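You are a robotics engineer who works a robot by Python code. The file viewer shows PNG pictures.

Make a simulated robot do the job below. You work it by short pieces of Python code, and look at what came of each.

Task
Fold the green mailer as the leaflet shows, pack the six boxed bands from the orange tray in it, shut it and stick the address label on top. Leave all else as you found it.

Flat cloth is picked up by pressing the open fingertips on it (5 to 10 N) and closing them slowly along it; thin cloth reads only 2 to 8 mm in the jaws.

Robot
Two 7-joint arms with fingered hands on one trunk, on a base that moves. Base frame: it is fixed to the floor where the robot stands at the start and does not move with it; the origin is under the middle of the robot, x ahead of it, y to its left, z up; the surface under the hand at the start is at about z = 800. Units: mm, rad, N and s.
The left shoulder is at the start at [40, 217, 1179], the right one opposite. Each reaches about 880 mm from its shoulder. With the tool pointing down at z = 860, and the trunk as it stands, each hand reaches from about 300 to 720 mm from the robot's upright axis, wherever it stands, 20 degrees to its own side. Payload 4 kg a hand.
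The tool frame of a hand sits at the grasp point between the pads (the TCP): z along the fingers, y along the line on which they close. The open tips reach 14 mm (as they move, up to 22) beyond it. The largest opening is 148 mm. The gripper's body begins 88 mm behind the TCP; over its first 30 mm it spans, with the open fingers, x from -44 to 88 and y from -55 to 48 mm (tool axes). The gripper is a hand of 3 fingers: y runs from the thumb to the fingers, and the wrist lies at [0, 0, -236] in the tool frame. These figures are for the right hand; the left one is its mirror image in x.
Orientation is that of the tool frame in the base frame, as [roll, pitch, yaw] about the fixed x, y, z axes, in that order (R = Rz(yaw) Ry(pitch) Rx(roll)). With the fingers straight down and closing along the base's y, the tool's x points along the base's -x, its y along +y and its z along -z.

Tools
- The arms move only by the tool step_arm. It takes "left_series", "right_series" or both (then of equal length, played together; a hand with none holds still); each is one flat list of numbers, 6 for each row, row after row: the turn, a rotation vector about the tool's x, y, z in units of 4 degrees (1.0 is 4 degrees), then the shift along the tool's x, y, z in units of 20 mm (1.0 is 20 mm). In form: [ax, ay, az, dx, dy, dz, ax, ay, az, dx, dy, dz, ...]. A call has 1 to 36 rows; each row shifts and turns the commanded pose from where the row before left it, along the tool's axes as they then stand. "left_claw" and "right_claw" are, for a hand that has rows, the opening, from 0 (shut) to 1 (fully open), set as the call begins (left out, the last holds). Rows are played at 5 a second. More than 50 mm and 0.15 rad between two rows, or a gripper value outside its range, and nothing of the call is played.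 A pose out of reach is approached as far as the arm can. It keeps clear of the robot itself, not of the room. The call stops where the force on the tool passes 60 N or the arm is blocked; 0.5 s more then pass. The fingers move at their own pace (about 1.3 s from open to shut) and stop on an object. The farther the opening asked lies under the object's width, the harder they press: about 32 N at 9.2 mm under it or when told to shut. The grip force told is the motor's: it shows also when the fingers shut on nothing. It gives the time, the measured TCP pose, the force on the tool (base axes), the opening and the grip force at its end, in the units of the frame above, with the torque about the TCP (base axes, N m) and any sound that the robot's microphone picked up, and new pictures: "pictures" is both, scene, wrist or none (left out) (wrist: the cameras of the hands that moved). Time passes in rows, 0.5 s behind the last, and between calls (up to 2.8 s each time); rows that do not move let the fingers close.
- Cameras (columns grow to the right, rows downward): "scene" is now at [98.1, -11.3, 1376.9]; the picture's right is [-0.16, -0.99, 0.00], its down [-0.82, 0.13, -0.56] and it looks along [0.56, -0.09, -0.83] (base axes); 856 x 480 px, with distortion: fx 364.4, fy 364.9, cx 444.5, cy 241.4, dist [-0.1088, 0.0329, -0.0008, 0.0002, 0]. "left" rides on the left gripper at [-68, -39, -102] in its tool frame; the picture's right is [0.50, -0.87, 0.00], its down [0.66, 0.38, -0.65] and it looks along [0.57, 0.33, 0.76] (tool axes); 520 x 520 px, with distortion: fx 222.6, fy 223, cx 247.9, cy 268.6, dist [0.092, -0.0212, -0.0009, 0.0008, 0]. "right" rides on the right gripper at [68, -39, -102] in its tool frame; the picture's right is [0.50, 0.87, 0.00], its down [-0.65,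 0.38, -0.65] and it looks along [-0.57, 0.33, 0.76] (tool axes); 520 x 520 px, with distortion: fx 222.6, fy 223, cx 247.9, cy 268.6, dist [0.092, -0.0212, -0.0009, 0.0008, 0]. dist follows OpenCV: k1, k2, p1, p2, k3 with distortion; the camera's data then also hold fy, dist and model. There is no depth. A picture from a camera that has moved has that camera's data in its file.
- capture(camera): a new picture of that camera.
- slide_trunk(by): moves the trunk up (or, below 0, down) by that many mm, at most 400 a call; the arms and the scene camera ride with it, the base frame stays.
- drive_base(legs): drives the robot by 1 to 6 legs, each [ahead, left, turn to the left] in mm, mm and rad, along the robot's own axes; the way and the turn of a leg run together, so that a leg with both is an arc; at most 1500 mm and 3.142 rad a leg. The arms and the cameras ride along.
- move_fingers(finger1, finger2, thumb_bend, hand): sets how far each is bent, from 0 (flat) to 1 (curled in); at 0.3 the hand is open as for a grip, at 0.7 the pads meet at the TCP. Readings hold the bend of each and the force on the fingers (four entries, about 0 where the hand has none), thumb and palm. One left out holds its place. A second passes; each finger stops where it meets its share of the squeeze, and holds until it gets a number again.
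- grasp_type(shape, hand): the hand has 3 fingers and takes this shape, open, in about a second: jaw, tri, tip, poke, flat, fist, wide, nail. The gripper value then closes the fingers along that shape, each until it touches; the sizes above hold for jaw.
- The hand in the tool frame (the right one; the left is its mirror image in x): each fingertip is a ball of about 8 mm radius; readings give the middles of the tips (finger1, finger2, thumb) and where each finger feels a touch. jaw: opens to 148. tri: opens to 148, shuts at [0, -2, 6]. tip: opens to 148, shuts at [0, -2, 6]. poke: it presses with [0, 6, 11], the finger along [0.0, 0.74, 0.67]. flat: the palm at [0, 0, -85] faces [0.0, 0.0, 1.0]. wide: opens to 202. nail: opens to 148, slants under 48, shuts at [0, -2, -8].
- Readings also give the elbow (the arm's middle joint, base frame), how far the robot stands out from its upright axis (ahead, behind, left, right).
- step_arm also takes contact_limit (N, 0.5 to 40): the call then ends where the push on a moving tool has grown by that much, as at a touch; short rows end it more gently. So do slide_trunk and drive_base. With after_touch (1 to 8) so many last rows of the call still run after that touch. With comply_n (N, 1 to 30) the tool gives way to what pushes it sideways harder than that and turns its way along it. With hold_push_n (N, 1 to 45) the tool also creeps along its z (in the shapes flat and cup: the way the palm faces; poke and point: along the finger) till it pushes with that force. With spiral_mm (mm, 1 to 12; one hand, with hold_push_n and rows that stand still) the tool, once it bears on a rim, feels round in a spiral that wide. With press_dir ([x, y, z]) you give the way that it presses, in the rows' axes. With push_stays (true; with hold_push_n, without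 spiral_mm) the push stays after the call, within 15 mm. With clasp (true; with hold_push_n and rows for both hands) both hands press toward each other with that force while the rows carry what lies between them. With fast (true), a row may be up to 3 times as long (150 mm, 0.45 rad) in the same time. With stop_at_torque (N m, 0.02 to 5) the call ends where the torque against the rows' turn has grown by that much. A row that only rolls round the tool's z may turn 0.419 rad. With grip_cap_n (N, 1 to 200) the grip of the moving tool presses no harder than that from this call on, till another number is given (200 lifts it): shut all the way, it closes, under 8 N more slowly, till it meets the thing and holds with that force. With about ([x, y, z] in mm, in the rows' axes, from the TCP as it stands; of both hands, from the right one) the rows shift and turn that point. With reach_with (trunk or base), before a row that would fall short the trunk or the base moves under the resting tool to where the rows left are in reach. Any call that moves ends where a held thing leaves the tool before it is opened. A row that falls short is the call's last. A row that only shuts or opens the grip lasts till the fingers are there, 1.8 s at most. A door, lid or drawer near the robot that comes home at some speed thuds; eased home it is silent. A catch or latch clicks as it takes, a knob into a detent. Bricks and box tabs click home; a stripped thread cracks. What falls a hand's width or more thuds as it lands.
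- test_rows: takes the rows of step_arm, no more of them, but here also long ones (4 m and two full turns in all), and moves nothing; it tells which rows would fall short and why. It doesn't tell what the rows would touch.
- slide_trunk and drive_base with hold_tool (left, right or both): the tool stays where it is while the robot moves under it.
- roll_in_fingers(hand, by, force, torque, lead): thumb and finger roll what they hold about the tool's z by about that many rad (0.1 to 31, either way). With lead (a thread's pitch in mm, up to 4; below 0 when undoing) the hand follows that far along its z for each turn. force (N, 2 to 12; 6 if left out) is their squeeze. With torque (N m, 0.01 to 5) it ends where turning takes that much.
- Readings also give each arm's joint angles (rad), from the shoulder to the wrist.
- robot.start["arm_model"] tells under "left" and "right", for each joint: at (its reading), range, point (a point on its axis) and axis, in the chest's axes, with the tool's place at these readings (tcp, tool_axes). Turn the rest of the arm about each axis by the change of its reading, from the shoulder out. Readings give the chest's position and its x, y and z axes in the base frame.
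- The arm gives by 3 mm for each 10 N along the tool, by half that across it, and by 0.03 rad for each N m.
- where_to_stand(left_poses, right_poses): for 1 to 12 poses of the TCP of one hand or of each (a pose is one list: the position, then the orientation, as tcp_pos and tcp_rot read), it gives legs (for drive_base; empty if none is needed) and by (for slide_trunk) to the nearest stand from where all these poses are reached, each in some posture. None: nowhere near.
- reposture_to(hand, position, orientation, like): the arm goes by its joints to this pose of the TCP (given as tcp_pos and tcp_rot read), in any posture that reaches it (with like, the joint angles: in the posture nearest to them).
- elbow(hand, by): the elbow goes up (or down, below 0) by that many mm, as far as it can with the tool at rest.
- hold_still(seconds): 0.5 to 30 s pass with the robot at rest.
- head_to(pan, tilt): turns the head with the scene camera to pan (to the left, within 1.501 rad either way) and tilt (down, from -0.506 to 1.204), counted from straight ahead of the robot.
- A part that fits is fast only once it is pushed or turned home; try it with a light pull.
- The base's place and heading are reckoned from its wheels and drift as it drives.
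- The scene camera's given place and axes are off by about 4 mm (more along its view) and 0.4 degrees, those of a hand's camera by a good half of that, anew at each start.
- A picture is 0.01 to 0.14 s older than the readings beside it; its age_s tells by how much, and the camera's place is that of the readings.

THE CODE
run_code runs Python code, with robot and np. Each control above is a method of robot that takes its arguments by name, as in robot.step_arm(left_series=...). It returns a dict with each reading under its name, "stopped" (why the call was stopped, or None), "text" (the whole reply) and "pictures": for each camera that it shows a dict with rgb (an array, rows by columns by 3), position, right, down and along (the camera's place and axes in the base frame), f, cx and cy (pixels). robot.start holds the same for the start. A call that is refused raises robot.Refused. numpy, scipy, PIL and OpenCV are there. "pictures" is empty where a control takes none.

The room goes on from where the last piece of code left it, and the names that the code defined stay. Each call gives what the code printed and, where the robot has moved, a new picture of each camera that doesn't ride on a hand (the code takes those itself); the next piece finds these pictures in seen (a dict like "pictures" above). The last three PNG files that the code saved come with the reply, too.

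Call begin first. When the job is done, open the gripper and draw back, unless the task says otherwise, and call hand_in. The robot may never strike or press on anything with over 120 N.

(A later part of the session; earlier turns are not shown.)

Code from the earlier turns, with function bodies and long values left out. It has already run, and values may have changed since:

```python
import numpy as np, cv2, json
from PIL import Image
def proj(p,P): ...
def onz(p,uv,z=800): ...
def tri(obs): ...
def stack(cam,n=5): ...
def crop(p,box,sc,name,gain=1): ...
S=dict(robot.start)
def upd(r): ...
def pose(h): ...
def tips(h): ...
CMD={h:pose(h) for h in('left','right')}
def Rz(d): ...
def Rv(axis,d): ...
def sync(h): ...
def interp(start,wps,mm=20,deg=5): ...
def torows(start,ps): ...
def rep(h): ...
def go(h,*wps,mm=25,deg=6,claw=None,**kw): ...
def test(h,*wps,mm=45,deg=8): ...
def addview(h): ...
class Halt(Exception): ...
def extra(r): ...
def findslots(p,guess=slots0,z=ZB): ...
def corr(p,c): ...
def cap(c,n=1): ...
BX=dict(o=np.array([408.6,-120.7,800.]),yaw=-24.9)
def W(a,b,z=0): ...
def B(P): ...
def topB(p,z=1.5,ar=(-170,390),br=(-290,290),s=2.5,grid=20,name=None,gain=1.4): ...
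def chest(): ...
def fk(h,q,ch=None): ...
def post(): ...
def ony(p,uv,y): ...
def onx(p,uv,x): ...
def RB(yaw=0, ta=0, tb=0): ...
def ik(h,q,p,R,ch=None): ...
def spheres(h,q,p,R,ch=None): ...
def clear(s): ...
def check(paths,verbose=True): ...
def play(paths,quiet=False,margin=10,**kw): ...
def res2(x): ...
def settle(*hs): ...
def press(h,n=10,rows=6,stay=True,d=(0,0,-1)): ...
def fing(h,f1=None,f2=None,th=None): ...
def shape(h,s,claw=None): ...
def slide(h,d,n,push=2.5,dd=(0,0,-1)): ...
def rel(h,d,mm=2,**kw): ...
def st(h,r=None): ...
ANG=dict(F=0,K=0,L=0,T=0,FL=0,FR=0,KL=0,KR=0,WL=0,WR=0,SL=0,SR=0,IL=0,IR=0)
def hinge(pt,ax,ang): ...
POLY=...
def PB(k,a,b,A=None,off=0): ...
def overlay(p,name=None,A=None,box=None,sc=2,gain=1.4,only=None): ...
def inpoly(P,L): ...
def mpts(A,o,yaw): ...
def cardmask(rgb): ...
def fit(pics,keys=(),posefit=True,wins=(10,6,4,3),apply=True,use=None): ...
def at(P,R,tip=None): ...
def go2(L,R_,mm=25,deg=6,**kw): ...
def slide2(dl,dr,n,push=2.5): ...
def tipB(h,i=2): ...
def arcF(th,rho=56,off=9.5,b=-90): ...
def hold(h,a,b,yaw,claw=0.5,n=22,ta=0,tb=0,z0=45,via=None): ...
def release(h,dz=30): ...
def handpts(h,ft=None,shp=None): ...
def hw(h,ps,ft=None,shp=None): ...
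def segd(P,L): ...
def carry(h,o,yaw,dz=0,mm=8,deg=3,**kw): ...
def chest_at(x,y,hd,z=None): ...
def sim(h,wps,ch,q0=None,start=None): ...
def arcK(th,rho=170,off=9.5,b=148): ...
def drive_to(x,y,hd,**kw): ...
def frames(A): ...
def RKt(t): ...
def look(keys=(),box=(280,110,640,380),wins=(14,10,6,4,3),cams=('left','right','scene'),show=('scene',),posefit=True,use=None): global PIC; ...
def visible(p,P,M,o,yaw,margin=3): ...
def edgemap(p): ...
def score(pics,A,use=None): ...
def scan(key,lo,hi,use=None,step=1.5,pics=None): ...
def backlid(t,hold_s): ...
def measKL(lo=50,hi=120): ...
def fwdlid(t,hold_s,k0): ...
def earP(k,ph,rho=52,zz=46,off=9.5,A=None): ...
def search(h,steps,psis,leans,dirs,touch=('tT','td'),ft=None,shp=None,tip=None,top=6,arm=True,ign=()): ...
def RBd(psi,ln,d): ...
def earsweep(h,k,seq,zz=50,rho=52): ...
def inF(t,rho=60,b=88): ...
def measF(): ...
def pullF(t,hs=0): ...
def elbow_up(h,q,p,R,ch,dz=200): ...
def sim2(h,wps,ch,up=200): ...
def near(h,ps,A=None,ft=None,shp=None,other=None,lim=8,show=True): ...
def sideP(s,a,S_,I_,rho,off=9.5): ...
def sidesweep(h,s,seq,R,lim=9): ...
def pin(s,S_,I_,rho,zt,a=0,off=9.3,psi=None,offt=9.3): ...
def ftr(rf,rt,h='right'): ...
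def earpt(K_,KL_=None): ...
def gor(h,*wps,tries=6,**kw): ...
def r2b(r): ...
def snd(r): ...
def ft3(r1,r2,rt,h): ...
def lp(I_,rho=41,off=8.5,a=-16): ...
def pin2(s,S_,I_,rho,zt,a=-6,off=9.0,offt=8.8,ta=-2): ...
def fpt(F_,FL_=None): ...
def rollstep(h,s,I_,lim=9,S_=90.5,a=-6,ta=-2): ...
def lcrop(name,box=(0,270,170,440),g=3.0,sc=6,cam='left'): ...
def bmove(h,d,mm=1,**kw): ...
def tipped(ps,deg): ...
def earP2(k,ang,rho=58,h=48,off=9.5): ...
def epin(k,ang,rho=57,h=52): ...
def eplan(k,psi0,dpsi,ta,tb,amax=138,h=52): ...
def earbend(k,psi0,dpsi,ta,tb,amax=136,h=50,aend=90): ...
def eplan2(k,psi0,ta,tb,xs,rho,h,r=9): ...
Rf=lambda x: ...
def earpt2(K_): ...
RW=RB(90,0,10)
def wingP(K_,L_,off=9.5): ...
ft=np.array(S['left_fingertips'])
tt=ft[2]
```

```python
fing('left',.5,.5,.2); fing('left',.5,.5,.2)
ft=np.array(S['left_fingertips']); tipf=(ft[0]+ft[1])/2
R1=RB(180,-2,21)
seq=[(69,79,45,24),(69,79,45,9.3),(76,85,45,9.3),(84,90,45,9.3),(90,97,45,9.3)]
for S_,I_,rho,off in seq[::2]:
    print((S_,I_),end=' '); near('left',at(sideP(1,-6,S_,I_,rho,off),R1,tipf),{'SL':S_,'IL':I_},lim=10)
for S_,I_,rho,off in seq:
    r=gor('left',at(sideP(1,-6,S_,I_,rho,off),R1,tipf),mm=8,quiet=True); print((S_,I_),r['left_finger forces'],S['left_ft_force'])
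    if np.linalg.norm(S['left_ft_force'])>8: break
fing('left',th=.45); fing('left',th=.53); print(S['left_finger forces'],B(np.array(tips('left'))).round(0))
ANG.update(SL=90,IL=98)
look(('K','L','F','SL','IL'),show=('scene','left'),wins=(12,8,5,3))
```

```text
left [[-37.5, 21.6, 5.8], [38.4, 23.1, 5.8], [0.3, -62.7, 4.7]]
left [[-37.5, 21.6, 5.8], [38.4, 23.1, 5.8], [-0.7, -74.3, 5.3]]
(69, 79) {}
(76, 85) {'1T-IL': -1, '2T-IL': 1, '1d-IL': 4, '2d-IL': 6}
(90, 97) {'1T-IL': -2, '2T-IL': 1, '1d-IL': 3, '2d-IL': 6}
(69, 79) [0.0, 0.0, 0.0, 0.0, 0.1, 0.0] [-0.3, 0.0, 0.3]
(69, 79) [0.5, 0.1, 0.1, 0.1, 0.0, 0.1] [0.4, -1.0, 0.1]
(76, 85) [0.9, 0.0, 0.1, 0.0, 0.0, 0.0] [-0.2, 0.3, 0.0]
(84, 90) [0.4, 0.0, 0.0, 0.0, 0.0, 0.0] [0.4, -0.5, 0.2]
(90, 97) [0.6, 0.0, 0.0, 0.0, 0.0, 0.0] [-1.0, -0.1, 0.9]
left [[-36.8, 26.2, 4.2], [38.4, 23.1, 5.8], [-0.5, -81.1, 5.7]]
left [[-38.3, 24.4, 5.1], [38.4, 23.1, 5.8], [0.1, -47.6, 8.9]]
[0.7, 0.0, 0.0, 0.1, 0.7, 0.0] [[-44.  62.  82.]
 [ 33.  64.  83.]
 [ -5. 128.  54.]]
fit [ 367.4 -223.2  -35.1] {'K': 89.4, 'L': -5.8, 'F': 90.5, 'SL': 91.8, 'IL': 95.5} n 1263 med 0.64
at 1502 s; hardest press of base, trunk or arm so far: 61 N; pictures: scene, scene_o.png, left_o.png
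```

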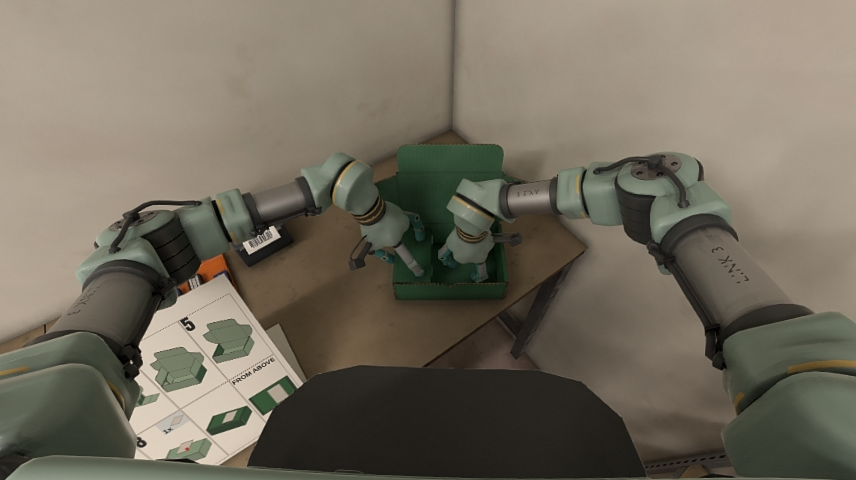

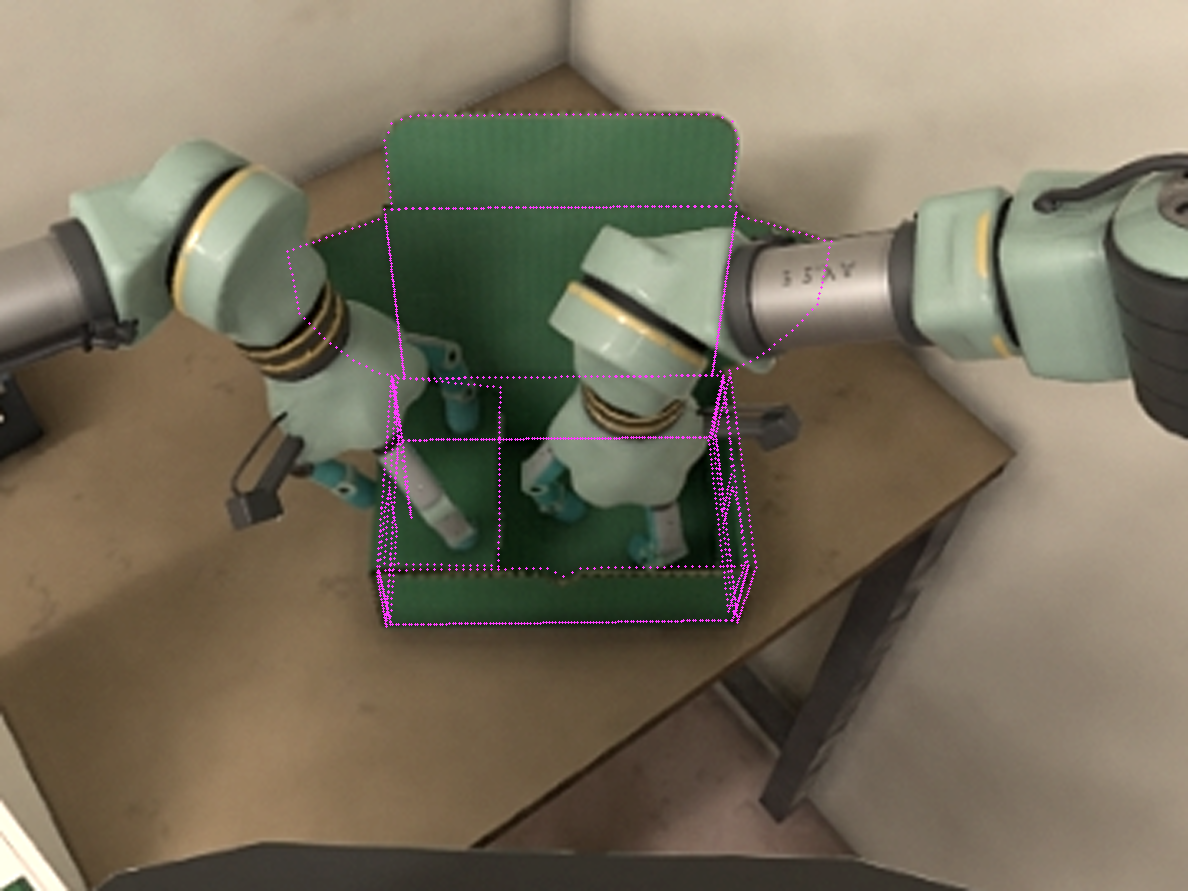

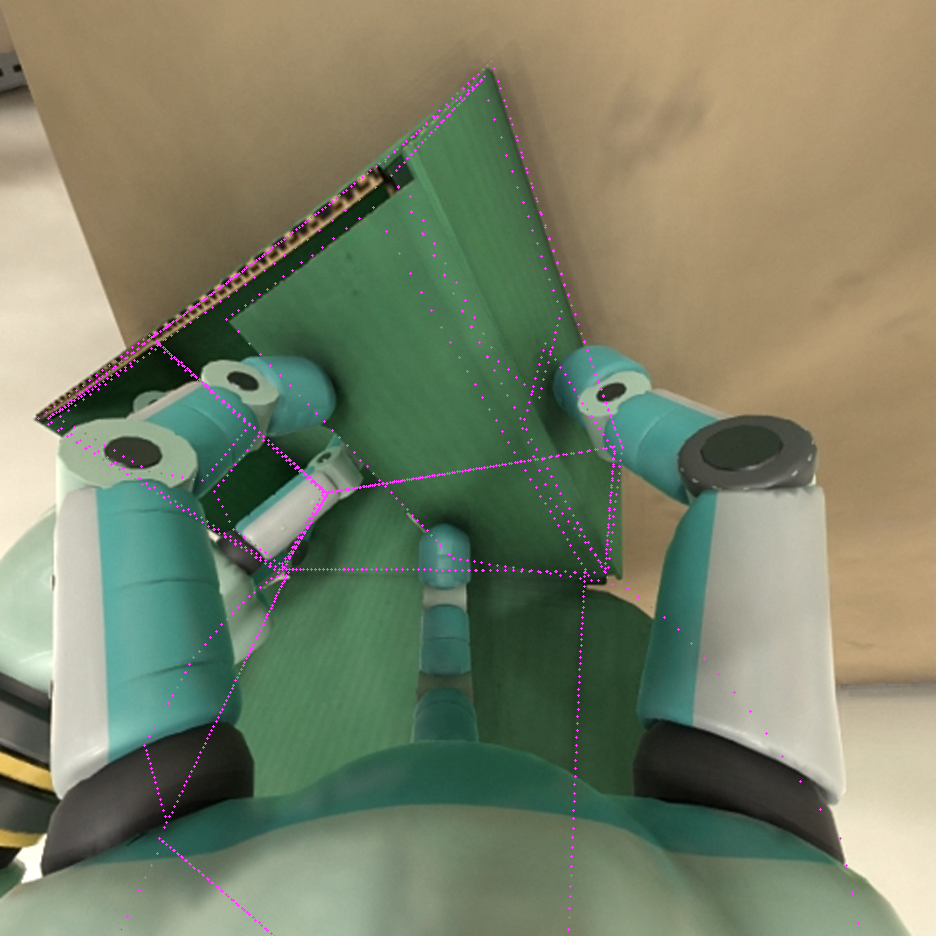

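```python
r=upd(robot.step_arm(left_series=[0]*6,grip_cap_n=16)); fing('left',th=.55); print(S['left_finger forces'],B(np.array(tips('left'))).round(0))
p=cap('left',3); PIC['left']=p
im=np.clip(p['rgb']*2.0,0,255).astype(np.uint8)
o=overlay(p,None,box=(300,290,370,350),sc=12,gain=2.0)
Image.fromarray(np.hstack([cv2.resize(im[290:350,300:370],None,fx=12,fy=12,interpolation=cv2.INTER_CUBIC),o])).save('l.png')
for K_ in (83,86,90): print(K_,((proj(p,np.array([W(*PB('K',144.5,113,{'K':K_})),W(*PB('K',145.5,104.5,{'K':K_}))]))+.5-[300,290])*12).round(0).tolist())
print(((proj(p,np.array([W(75,116,73),W(73.5,115.5,1)]))+.5-[300,290])*12).round(0).tolist())
```

```text
left [[-34.0, 22.0, 7.3], [38.4, 23.1, 5.8], [-0.1, -35.5, 6.0]]
[1.4, 0.1, 0.0, 0.0, 8.9, 0.1] [[-41.  67.  76.]
 [ 31.  67.  80.]
 [ -7. 121.  58.]]
83 [[409.0, 426.0], [269.0, 436.0]]
86 [[391.0, 401.0], [250.0, 412.0]]
90 [[367.0, 363.0], [224.0, 374.0]]
[[425.0, 392.0], [476.0, -480.0]]
at 1504 s; hardest press of base, trunk or arm so far: 61 N; pictures: scene, l.png
```

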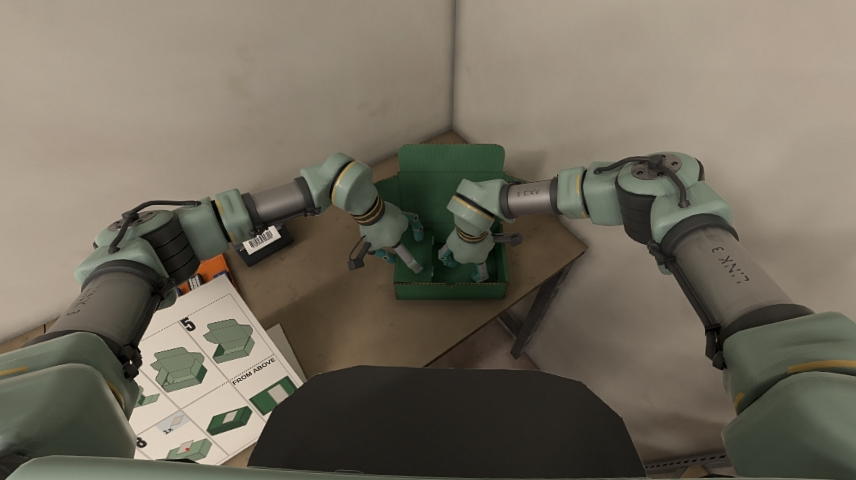

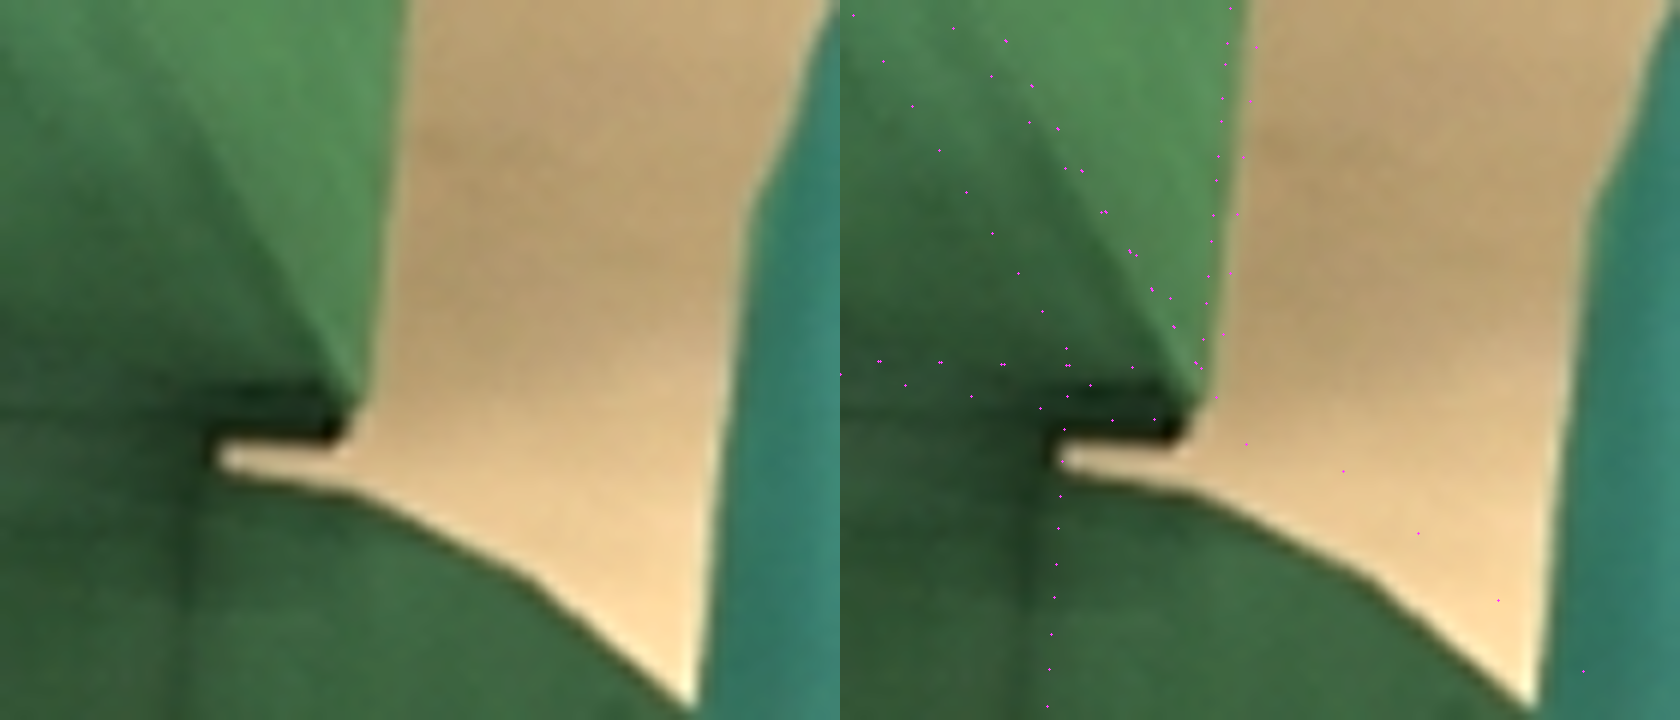

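```python
ANG.update(K=84.3,L=1,SL=90.5)
ps,r_,th=pin2(1,90.5,104,45,58,a=-6,ta=-5,offt=8.3); b=r2b(r_); print(r_,th,b)
fing('left',th=.52); gor('left',ps,mm=3,deg=2,quiet=True); fing('left',b,b,b); fing('left',b,b,b); print(S['left_finger forces'],S['left_ft_force'])
sync('right'); p0=pose('right')[0].copy(); p0[2]=840; gor('right',p0,mm=5,quiet=True); p0[2]=915; gor('right',p0,mm=15,quiet=True)
RT=RB(90,0,-4)
gor('right',(W(-25,-70,200),RB(65,-4,-4)),(W(0,-60,315),RB(85,0,-4)),claw=.35,deg=8); settle('right')
look(('K','F'),show=(),wins=(6,4,3))
tt=np.array(S['right_fingertips'])[2]
def flapP(K_,L_,T_=0,off=9.5,b=-40): return W(*PB('T',287+40,b,{'K':K_,'L':L_,'T':T_},-off))
print(B(flapP(ANG['K'],1)),B(flapP(89,4.5,2)))
near('right',at(flapP(ANG['K'],1,off=18),RT,tt),lim=25); near('right',at(flapP(89,4.5,2),RT,tt),{'K':89,'L':4.5,'T':2},lim=25)
gor('right',at(flapP(ANG['K'],1,off=18)+[0,0,55],RT,tt),quiet=True); gor('right',at(flapP(ANG['K'],1,off=18),RT,tt),mm=10,quiet=True); settle('right')
look(('K','F'),show=('scene','right'),wins=(6,4,3))
```

```text
40.67653691892503 14.741577762674533 0.5216173154053748
left [[-33.2, 20.0, 5.0], [38.4, 23.1, 5.8], [0.5, -41.2, 6.5]]
  >> stopped in row 4 (left hand): the held thing left the tool; the commanded pose is now the measured one
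l t=1507.1 p=[ 411.5 -149.2  877.9] err=[0. 0. 0.] 0.0deg F=[0.5, 0.8, 2.2] ff=[1.2, 0.0, 0.0, 0.1, 1.0, 0.1] w=56.2 elb=[432.9, 197.2, 1154.2]
left [[-36.3, 28.3, 5.5], [35.2, 21.2, 6.6], [-0.2, -41.3, 6.3]]
left [[-35.7, 20.3, 6.3], [35.2, 21.2, 6.6], [-0.3, -43.9, 6.3]]
[1.7, 0.1, 0.0, 0.1, 0.2, 0.0] [-1.6, -0.9, 1.1]
  >> stopped in row 3 (left hand): the held thing left the tool; the commanded pose is now the measured one
r t=1514.4 p=[ 348.1 -261.   847.4] err=[0. 0. 0.] 0.0deg F=[-0.6, 0.8, 0.3] ff=[0.0, 0.0, 0.0, 0.1, 0.0, 0.1] w=45.6 elb=[96.6, -342.8, 1221.1]
  >> stopped in row 4 (left hand): the held thing left the tool; the commanded pose is now the measured one
r t=1515.8 p=[ 346.8 -258.9  880. ] err=[0. 0. 0.] 0.0deg F=[-0.7, 0.3, 0.3] ff=[0.1, 0.0, 0.1, 0.1, 0.0, 0.0] w=45.6 elb=[93.2, -350.5, 1248.0]
  >> stopped in row 3 (left hand): the held thing left the tool; the commanded pose is now the measured one
r t=1516.9 p=[ 347.  -259.6  891.1] err=[0. 0. 0.] 0.0deg F=[-0.5, -1.8, -0.7] ff=[0.0, 0.1, 0.0, 0.1, 0.0, 0.1] w=45.6 elb=[95.4, -354.3, 1256.1]
  >> stopped in row 2 (left hand): the held thing left the tool; the commanded pose is now the measured one
r t=1518.0 p=[ 346.2 -259.6  899.6] err=[0. 0. 0.] 0.0deg F=[0.4, 0.4, -1.2] ff=[0.0, 0.0, 0.1, 0.0, 0.1, 0.0] w=45.6 elb=[91.9, -355.3, 1260.0]
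  >> stopped in row 2 (left hand): the held thing left the tool; the commanded pose is now the measured one
r t=1519.2 p=[ 347.4 -258.1  912.4] err=[0. 0. 0.] 0.0deg F=[-0.3, 0.4, 0.1] ff=[0.0, 0.0, 0.0, 0.0, 0.0, 0.0] w=45.6 elb=[92.4, -357.5, 1269.3]
  >> stopped in row 1 (left hand): the held thing left the tool; the commanded pose is now the measured one
r t=1520.4 p=[ 346.5 -259.3  915.6] err=[0. 0. 0.] 0.0deg F=[-0.5, 0.2, 0.0] ff=[0.0, 0.1, 0.0, 0.1, 0.0, 0.0] w=45.6 elb=[94.2, -359.7, 1270.5]
Traceback (most recent call last):
  File "code167", line 5, in <module>
    sync('right'); p0=pose('right')[0].copy(); p0[2]=840; gor('right',p0,mm=5,quiet=True); p0[2]=915; gor('right',p0,mm=15,quiet=True)
                                                                                                      ~~~^^^^^^^^^^^^^^^^^^^^^^^^^^^^^
  File "code99", line 8, in gor
    raise Halt('retries')
Halt: retries
at 1520 s; hardest press of base, trunk or arm so far: 61 N; pictures: scene
```

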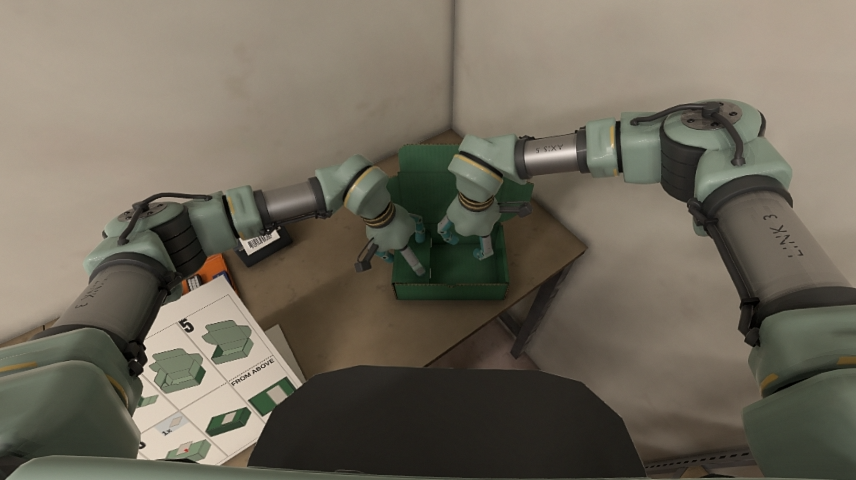

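```python
import io,contextlib
def gor(h,*wps,tries=25,**kw):
    try: return go(h,*wps,**kw)
    except Halt as e:
        if 'held thing left' not in str(e): raise
    # go on from the waypoint that lies ahead
    P=[w[0] if isinstance(w,tuple) else w for w in wps]; c=CMD[h][0]; i0=0
    for i in range(1,len(P)):
        d=P[i]-P[i-1]; t=np.clip((c-P[i-1])@d/(d@d+1e-9),0,1)
        if np.linalg.norm(P[i-1]+t*d-c)<6: i0=i
    for w in wps[i0:]:
        for i in range(tries):
            try:
                with contextlib.redirect_stdout(io.StringIO()): r=go(h,w,**kw)
                if snd(r): print(snd(r))
                break
            except Halt as e:
                if 'held thing left' not in str(e): raise
        else: raise Halt('retries')
    return r
fing('left',th=.495); print(S['left_finger forces'])
RT=RB(90,0,-4)
gor('right',(W(-25,-70,200),RB(65,-4,-4)),(W(0,-60,315),RB(85,0,-4)),claw=.35,deg=8); settle('right')
look(('K','F'),show=(),wins=(6,4,3))
tt=np.array(S['right_fingertips'])[2]
def flapP(K_,L_,T_=0,off=9.5,b=-40): return W(*PB('T',287+40,b,{'K':K_,'L':L_,'T':T_},-off))
print(B(flapP(ANG['K'],1)),B(flapP(89,4.5,2)))
near('right',at(flapP(ANG['K'],1,off=18),RT,tt),lim=25); near('right',at(flapP(89,4.5,2),RT,tt),{'K':89,'L':4.5,'T':2},lim=25)
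gor('right',at(flapP(ANG['K'],1,off=18)+[0,0,55],RT,tt),quiet=True); gor('right',at(flapP(ANG['K'],1,off=18),RT,tt),mm=10,quiet=True); settle('right')
look(('K','F','SL','IL'),show=('scene','left'),wins=(6,4,3))
```

```text
left [[-35.7, 20.1, 7.0], [35.2, 21.2, 6.6], [1.2, -48.3, 5.9]]
[1.9, 0.0, 0.0, 0.0, 0.4, 0.0]
  >> stopped in row 3 (left hand): the held thing left the tool; the commanded pose is now the measured one
r t=1524.1 p=[ 338.9 -260.6  930.8] err=[0. 0. 0.] 0.0deg F=[0.4, 0.4, 0.7] ff=[0.0, 0.0, 0.0, 0.0, 0.0, 0.1] w=52.6 elb=[88.8, -369.9, 1280.4]
fit [ 367.2 -219.3  -37.4] {'K': 84.3, 'F': 91.4} n 1460 med 0.45
[104.99972616 -40.         252.75357707] [ 71.66213776 -40.         254.94977771]
{'tT-T': 9, 'td-T': 10, 'tm-T': 13, '1T-T': 22, '1d-T': 23, '2T-T': 24}
{'tT-T': 0, 'td-T': 2, 'tm-T': 8}
  >> stopped in row 5 (left hand): the held thing left the tool; the commanded pose is now the measured one
r t=1534.4 p=[ 406.  -301.7 1091.5] err=[0. 0. 0.] 0.0deg F=[0.2, 0.8, 0.2] ff=[0.1, 0.1, 0.0, 0.0, 0.0, 0.0] w=52.6 elb=[113.9, -332.3, 1367.1]
fit [ 367.3 -219.5  -37.3] {'K': 84.8, 'F': 91.3, 'SL': 87.1, 'IL': 101.5} n 1565 med 0.5
at 1545 s; hardest press of base, trunk or arm so far: 61 N; pictures: scene, scene_o.png, left_o.png
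```

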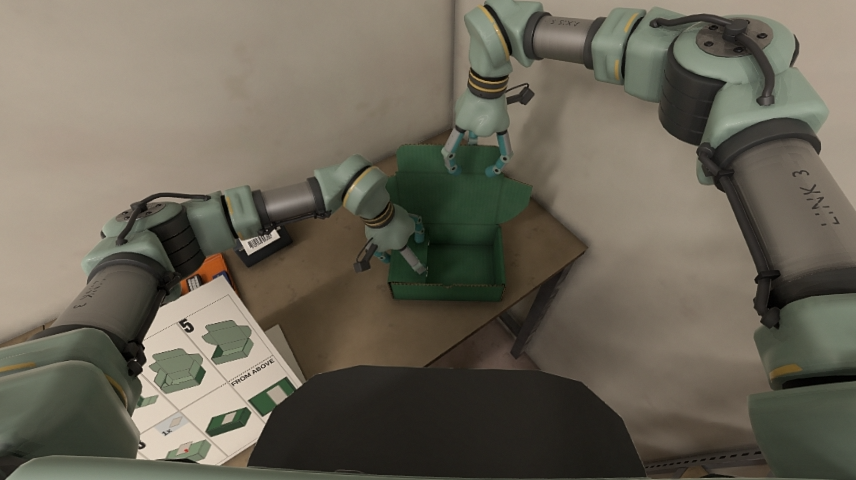

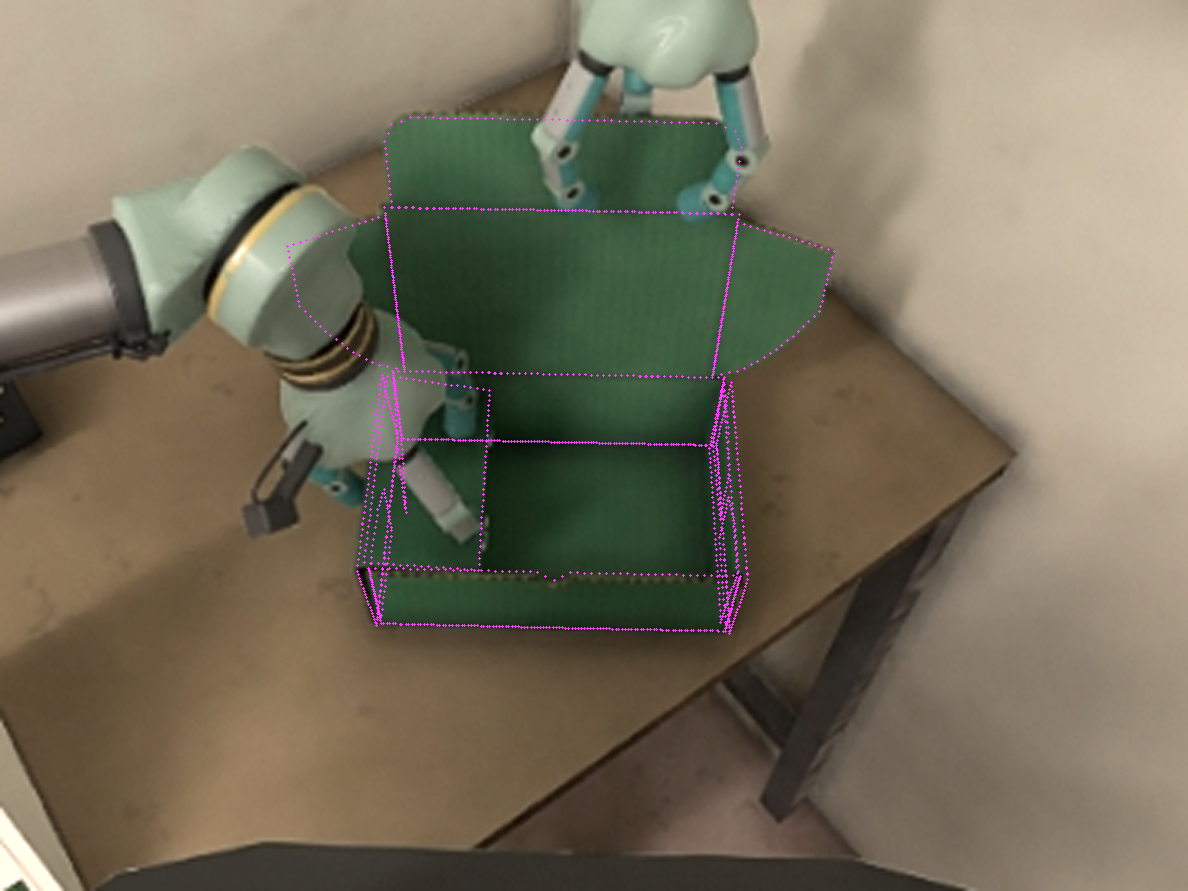

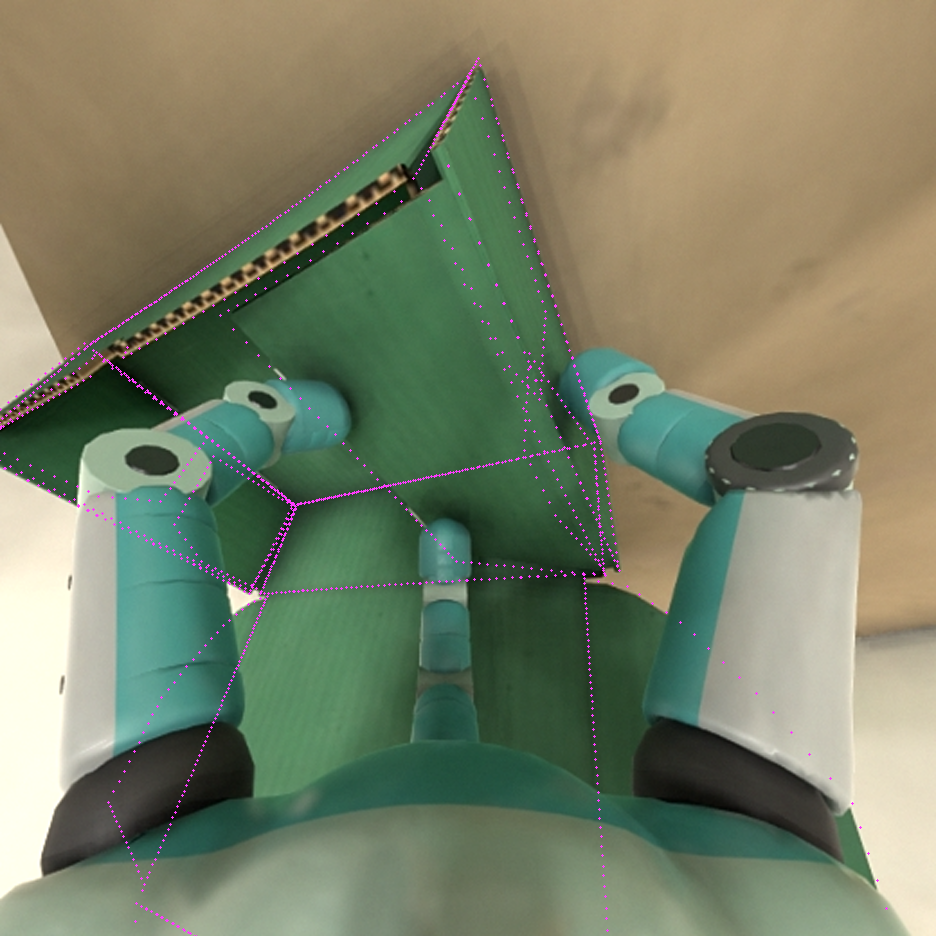

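```python
def kcrop():
    p=cap('left',2); u=proj(p,np.array([W(75,113,72)]))[0]; x,y=int(u[0]),int(u[1])
    return cv2.resize(np.clip(p['rgb']*2.0,0,255).astype(np.uint8)[y-22:y+22,x-22:x+22],None,fx=8,fy=8,interpolation=cv2.INTER_CUBIC)
ims=[kcrop()]
for d in (20,10,8,6):
    bmove('right',(-d,0,0),mm=3); settle('right'); ta_=B(np.array(tips('right')))[2]; print(S['right_finger forces'][4],S['left_finger forces'],ta_.round(0),end=' ')
    ANG['K']=min(ANG['K']+1.5,89); ANG['L']=float(np.degrees(np.arctan2(73.5+71*np.cos(np.radians(ANG['K']))-(ta_[0]-9),ta_[2]-72))+90-ANG['K'])
    look(('K','L'),show=(),wins=(8,5,3)); ims.append(kcrop())
Image.fromarray(np.hstack(ims)).save('l.png')
overlay(PIC['left'],'left_o.png',sc=1.8);
```

```text
0.2 [0.7, 0.0, 0.1, 0.0, 0.3, 0.0] [ 93. -41. 250.] fit [ 367.2 -219.4  -37.5] {'K': 84.5, 'L': 4.2} n 1458 med 0.51
0.3 [0.8, 0.0, 0.0, 0.0, 0.3, 0.0] [ 83. -43. 250.] fit [ 367.2 -219.4  -37.5] {'K': 86.4, 'L': 4.8} n 1458 med 0.5
0.3 [0.8, 0.0, 0.0, 0.1, 0.2, 0.0] [ 75. -41. 251.] fit [ 367.1 -219.4  -37.5] {'K': 87.0, 'L': 6.5} n 1432 med 0.5
0.3 [0.8, 0.1, 0.0, 0.0, 0.2, 0.1] [ 68. -40. 251.] fit [ 367.2 -219.2  -37.5] {'K': 88.7, 'L': 6.4} n 1444 med 0.5
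at 1553 s; hardest press of base, trunk or arm so far: 61 N; pictures: scene, l.png, left_o.png
```

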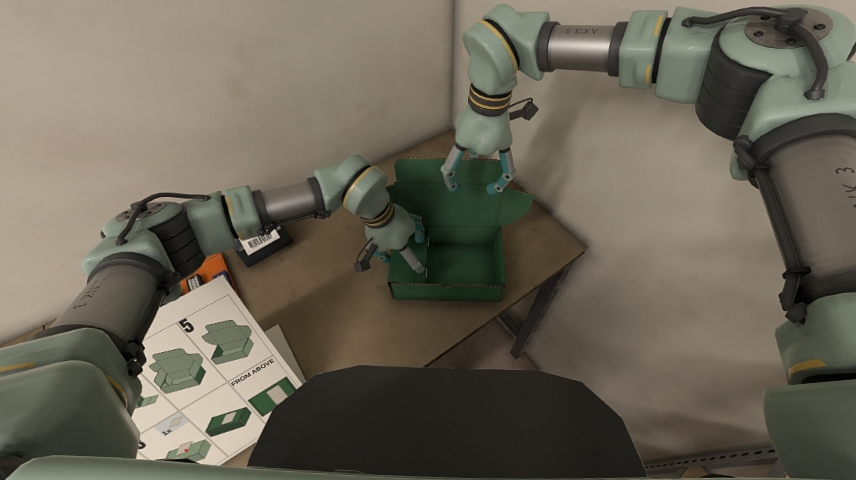

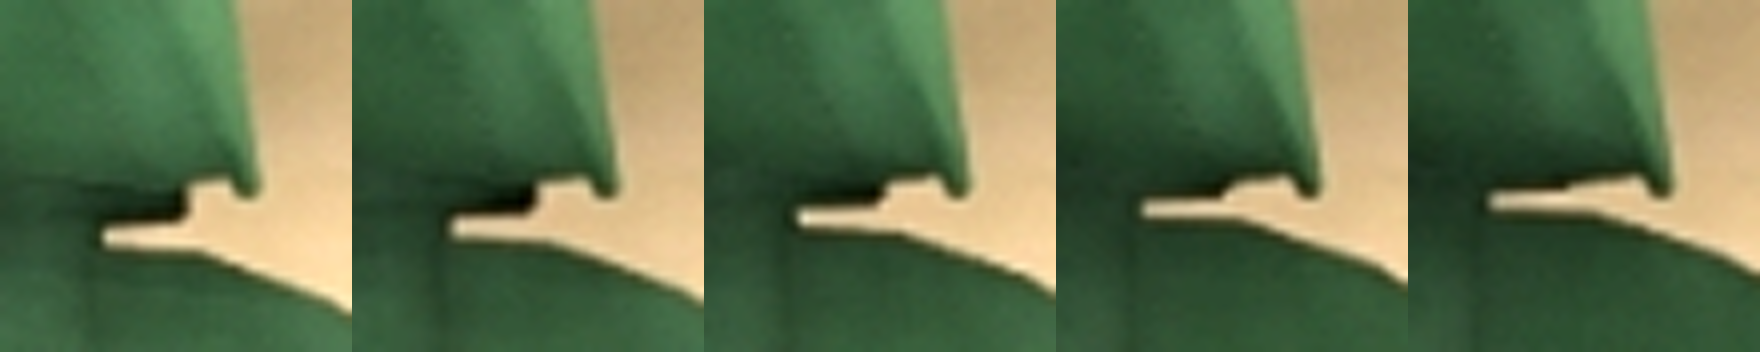

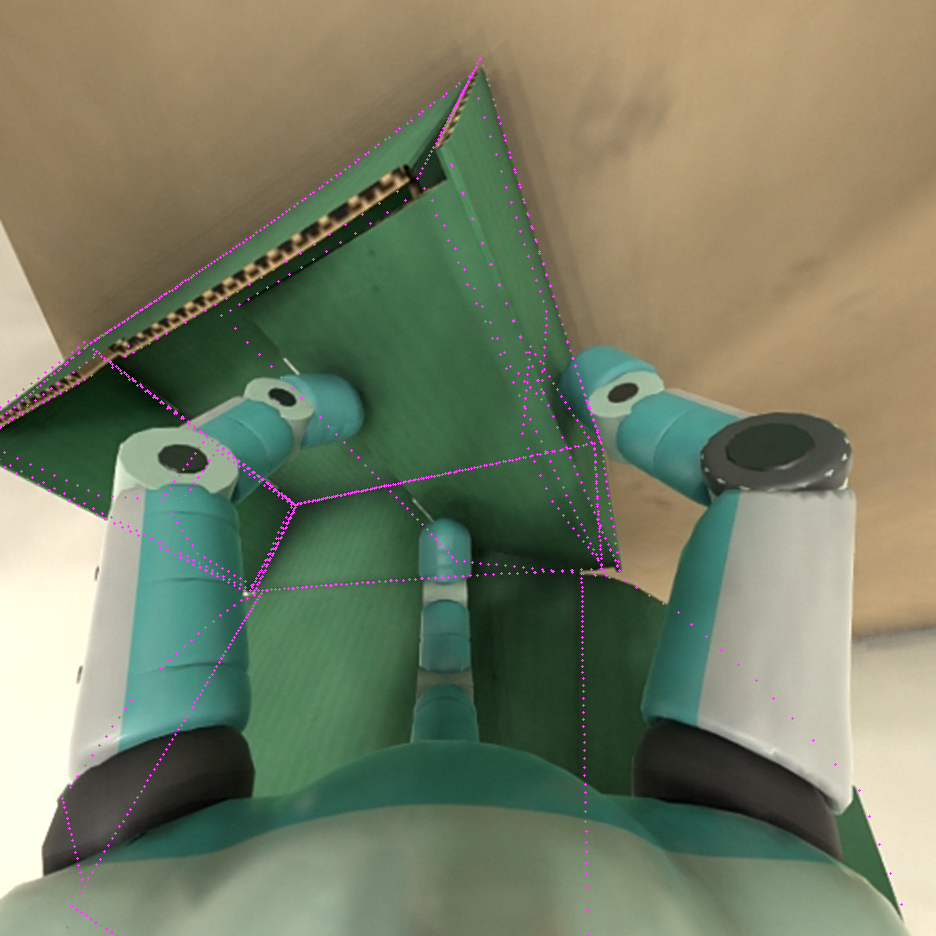

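```python
bmove('right',(-3,0,0),mm=3)
try:
    for I_ in (106,112,118,124): rollstep('left',1,I_,lim=4,S_=91,a=-5,ta=-5)
except Halt as e: print(e)
ANG.update(IL=I_,SL=89)
look(('K','L','F','SL','IL'),show=('left','scene'),wins=(8,5,3))
```

```text
106 r 40.5 [1.0, 0.0, 0.1] [1.0, 0.0, 0.5] [-0.4, 0.3, 0.8] [[-42.0, 61.0, 70.0], [30.0, 63.0, 76.0], [-5.0, 124.0, 60.0]]
  >> stopped in row 2 (left hand): the held thing left the tool; the commanded pose is now the measured one
l t=1557.1 p=[ 415.6 -147.2  873. ] err=[0. 0. 0.] 0.0deg F=[-0.1, -0.3, 1.1] ff=[1.2, 0.0, 0.0, 0.0, 0.1, 0.0] w=58.1 elb=[436.7, 179.6, 1166.2]
112 r 39.5 [0.9, 0.0, 0.2] [0.9, 0.0, 0.1] [0.3, -1.0, 0.8] [[-35.0, 51.0, 67.0], [30.0, 64.0, 71.0], [-5.0, 125.0, 59.0]]
118 r 38.5 [1.8, 0.0, 0.6] [1.1, 0.0, 1.2] [0.4, -0.1, 1.3] [[-31.0, 62.0, 58.0], [26.0, 65.0, 66.0], [-8.0, 123.0, 59.0]]
  >> stopped in row 2 (left hand): the held thing left the tool; the commanded pose is now the measured one
l t=1565.3 p=[ 412.4 -147.2  863.3] err=[0. 0. 0.] 0.0deg F=[-0.8, -0.9, 1.5] ff=[1.7, 0.1, 0.0, 0.1, 0.1, 0.0] w=58.8 elb=[432.9, 137.7, 1177.1]
124 r 37.3 [1.5, 0.0, 0.4] [1.0, 0.1, 1.1] [0.4, 0.5, 0.1] [[-33.0, 65.0, 59.0], [30.0, 67.0, 63.0], [-4.0, 125.0, 58.0]]
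fit [ 365.5 -216.5  -39.6] {'K': 88.3, 'L': 6.3, 'F': 91.5, 'SL': 89.1, 'IL': 119.4} n 1302 med 0.5
at 1568 s; hardest press of base, trunk or arm so far: 61 N; pictures: scene, left_o.png, scene_o.png
```

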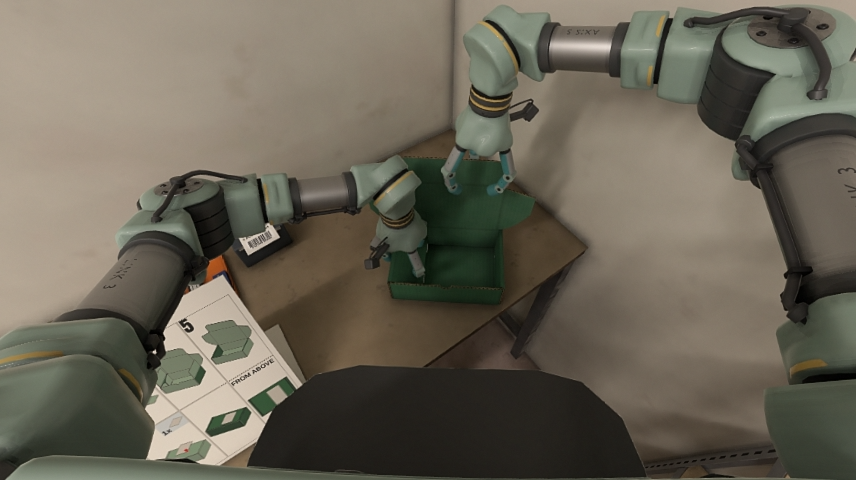

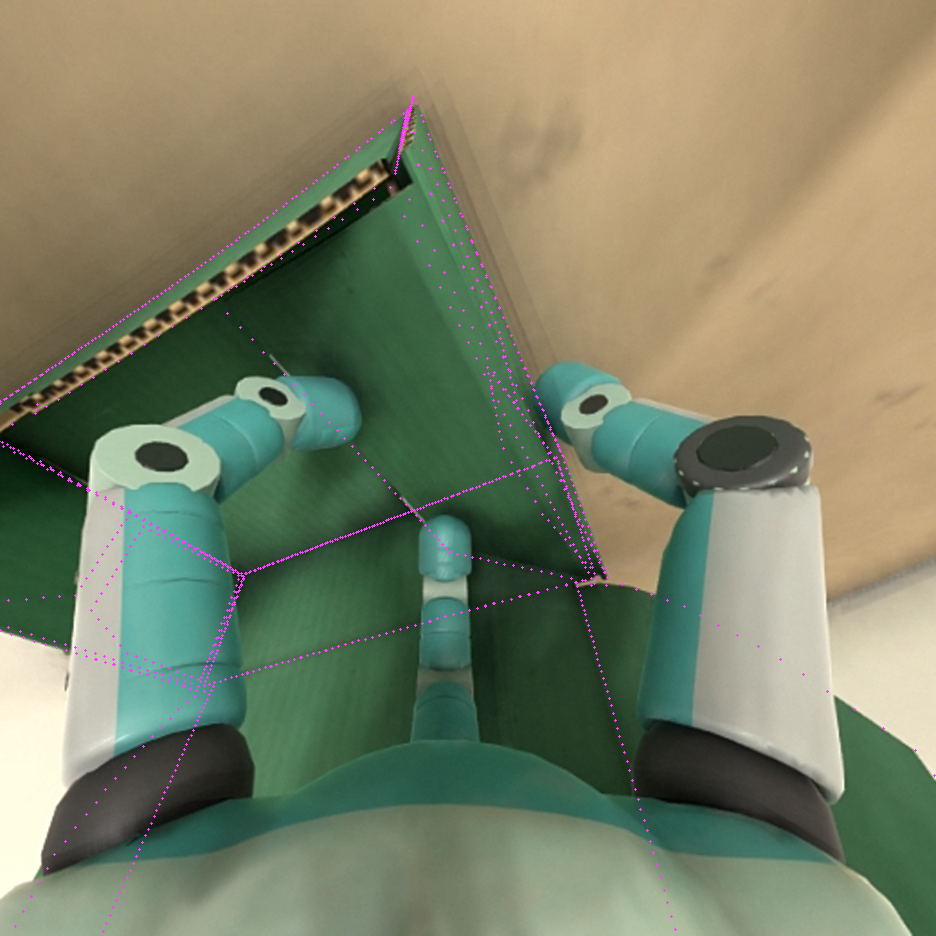

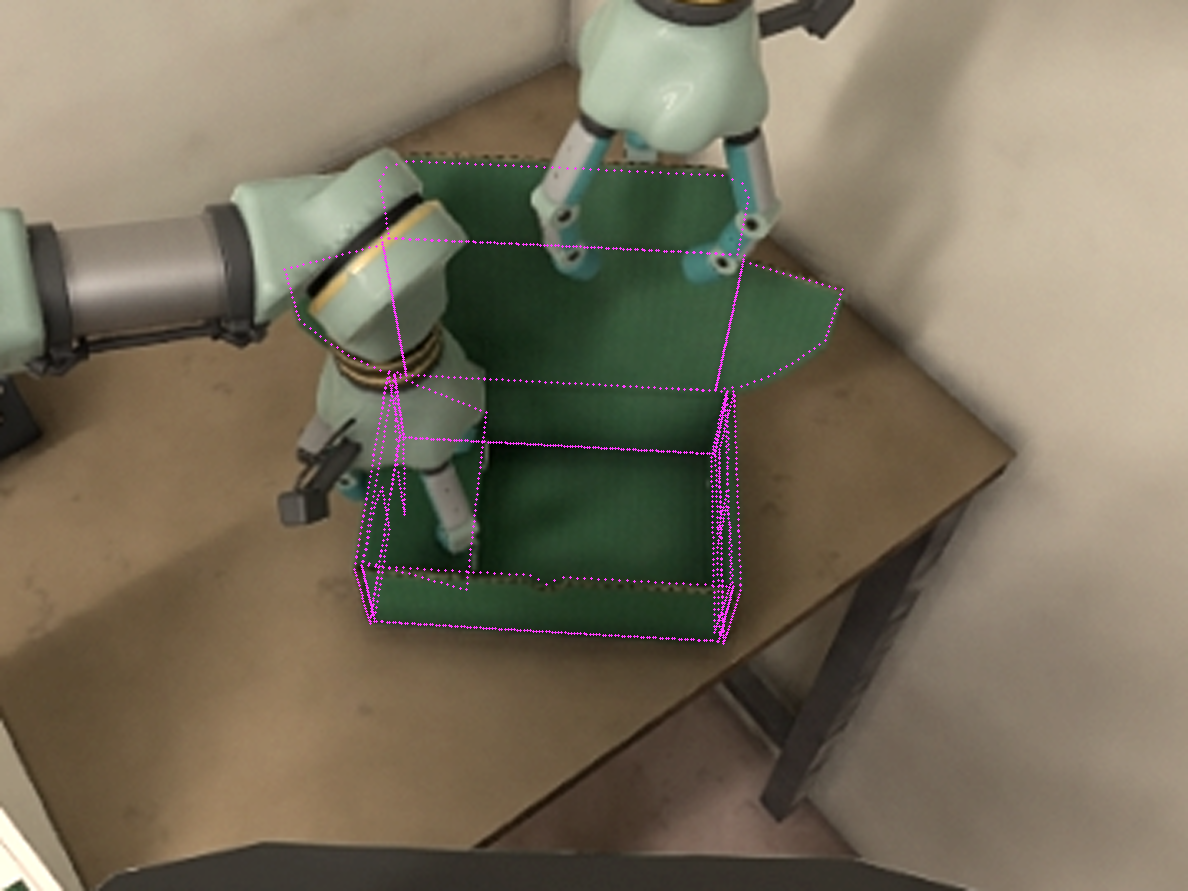

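```python
def rollstep2(h,s,I_,lim=4,S_=91,a=-5,ta=-5):
    rho=np.interp(I_,[98,135,150,165,180],[45,45,45,46,48]); zf=B(sideP(s,a,S_,I_,rho,9))[2]; zt=min(57,zf+2)
    ps,r,th=pin2(s,S_,I_,rho,zt,a=a,ta=ta,offt=8.3)
    gor(h,ps,mm=5,deg=3,quiet=True)
    b=r2b(r); r_=upd(robot.move_fingers(hand=h,finger1=b,finger2=b,thumb_bend=b)); extra(r_)
    r_=robot.hold_still(seconds=.5); upd(r_); extra(r_); f=S[h+'_finger forces']
    print(I_,'r',round(r,1),f[:2]+f[4:5],S[h+'_ft_force'],B(np.array(tips(h))).round(0).tolist(),S['right_finger forces'][4])
    if max(f)>lim: raise Halt('force')
try:
    for grp in ((129,135),(141,148),(155,162)):
        for I_ in grp: rollstep2('left',1,I_)
        ANG['IL']=I_-3; look(('K','L','SL','IL'),show=(),wins=(6,4,3))
except Halt as e: print(e)
look(('K','L','F','SL'),show=('left','scene'),wins=(6,4,3))
```

```text
129 r 36.3 [1.5, 0.4, 1.4] [0.0, 0.3, 1.1] [[-40.0, 63.0, 54.0], [29.0, 69.0, 59.0], [-4.0, 124.0, 61.0]] 0.0
135 r 34.7 [1.0, 0.8, 1.7] [0.6, 0.9, 1.2] [[-34.0, 71.0, 49.0], [29.0, 71.0, 54.0], [-2.0, 127.0, 54.0]] 0.0
fit [ 363.6 -211.2  -44.9] {'K': 85.4, 'L': 9.3, 'SL': 91.1, 'IL': 129.2} n 1140 med 0.52
  >> stopped in row 2 (left hand): the held thing left the tool; the commanded pose is now the measured one
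l t=1574.6 p=[ 424.5 -144.1  853.6] err=[0. 0. 0.] 0.0deg F=[1.0, 0.3, 0.7] ff=[1.1, 0.9, 0.0, 0.1, 2.3, 0.0] w=47.9 elb=[428.2, 126.3, 1178.7]
141 r 32.9 [2.9, 0.1, 2.6] [0.1, -0.3, 0.5] [[-36.0, 81.0, 46.0], [22.0, 76.0, 49.0], [-4.0, 120.0, 50.0]] 0.0
148 r 30.4 [1.0, 0.0, 0.0] [-0.4, -0.4, 0.6] [[-32.0, 75.0, 39.0], [26.0, 72.0, 43.0], [-6.0, 126.0, 46.0]] 0.2
fit [ 365.6 -217.9  -47.9] {'K': 85.7, 'L': 9.6, 'SL': 88.0, 'IL': 144.4} n 1198 med 0.48
155 r 27.7 [0.9, 0.1, 0.1] [-0.2, -0.4, 1.3] [[-30.0, 81.0, 35.0], [17.0, 80.0, 40.0], [-5.0, 132.0, 41.0]] 0.0
162 r 24.7 [2.1, 2.0, 2.9] [-0.6, 0.2, 0.6] [[-32.0, 85.0, 35.0], [21.0, 85.0, 39.0], [-6.0, 124.0, 41.0]] 0.0
fit [ 366.9 -220.8  -50.9] {'K': 85.0, 'L': 10.6, 'SL': 86.2, 'IL': 158.7} n 1072 med 0.58
fit [ 367.7 -222.   -51. ] {'K': 86.2, 'L': 9.4, 'F': 90.5, 'SL': 86.0} n 1173 med 0.5
at 1588 s; hardest press of base, trunk or arm so far: 61 N; pictures: scene, left_o.png, scene_o.png
```

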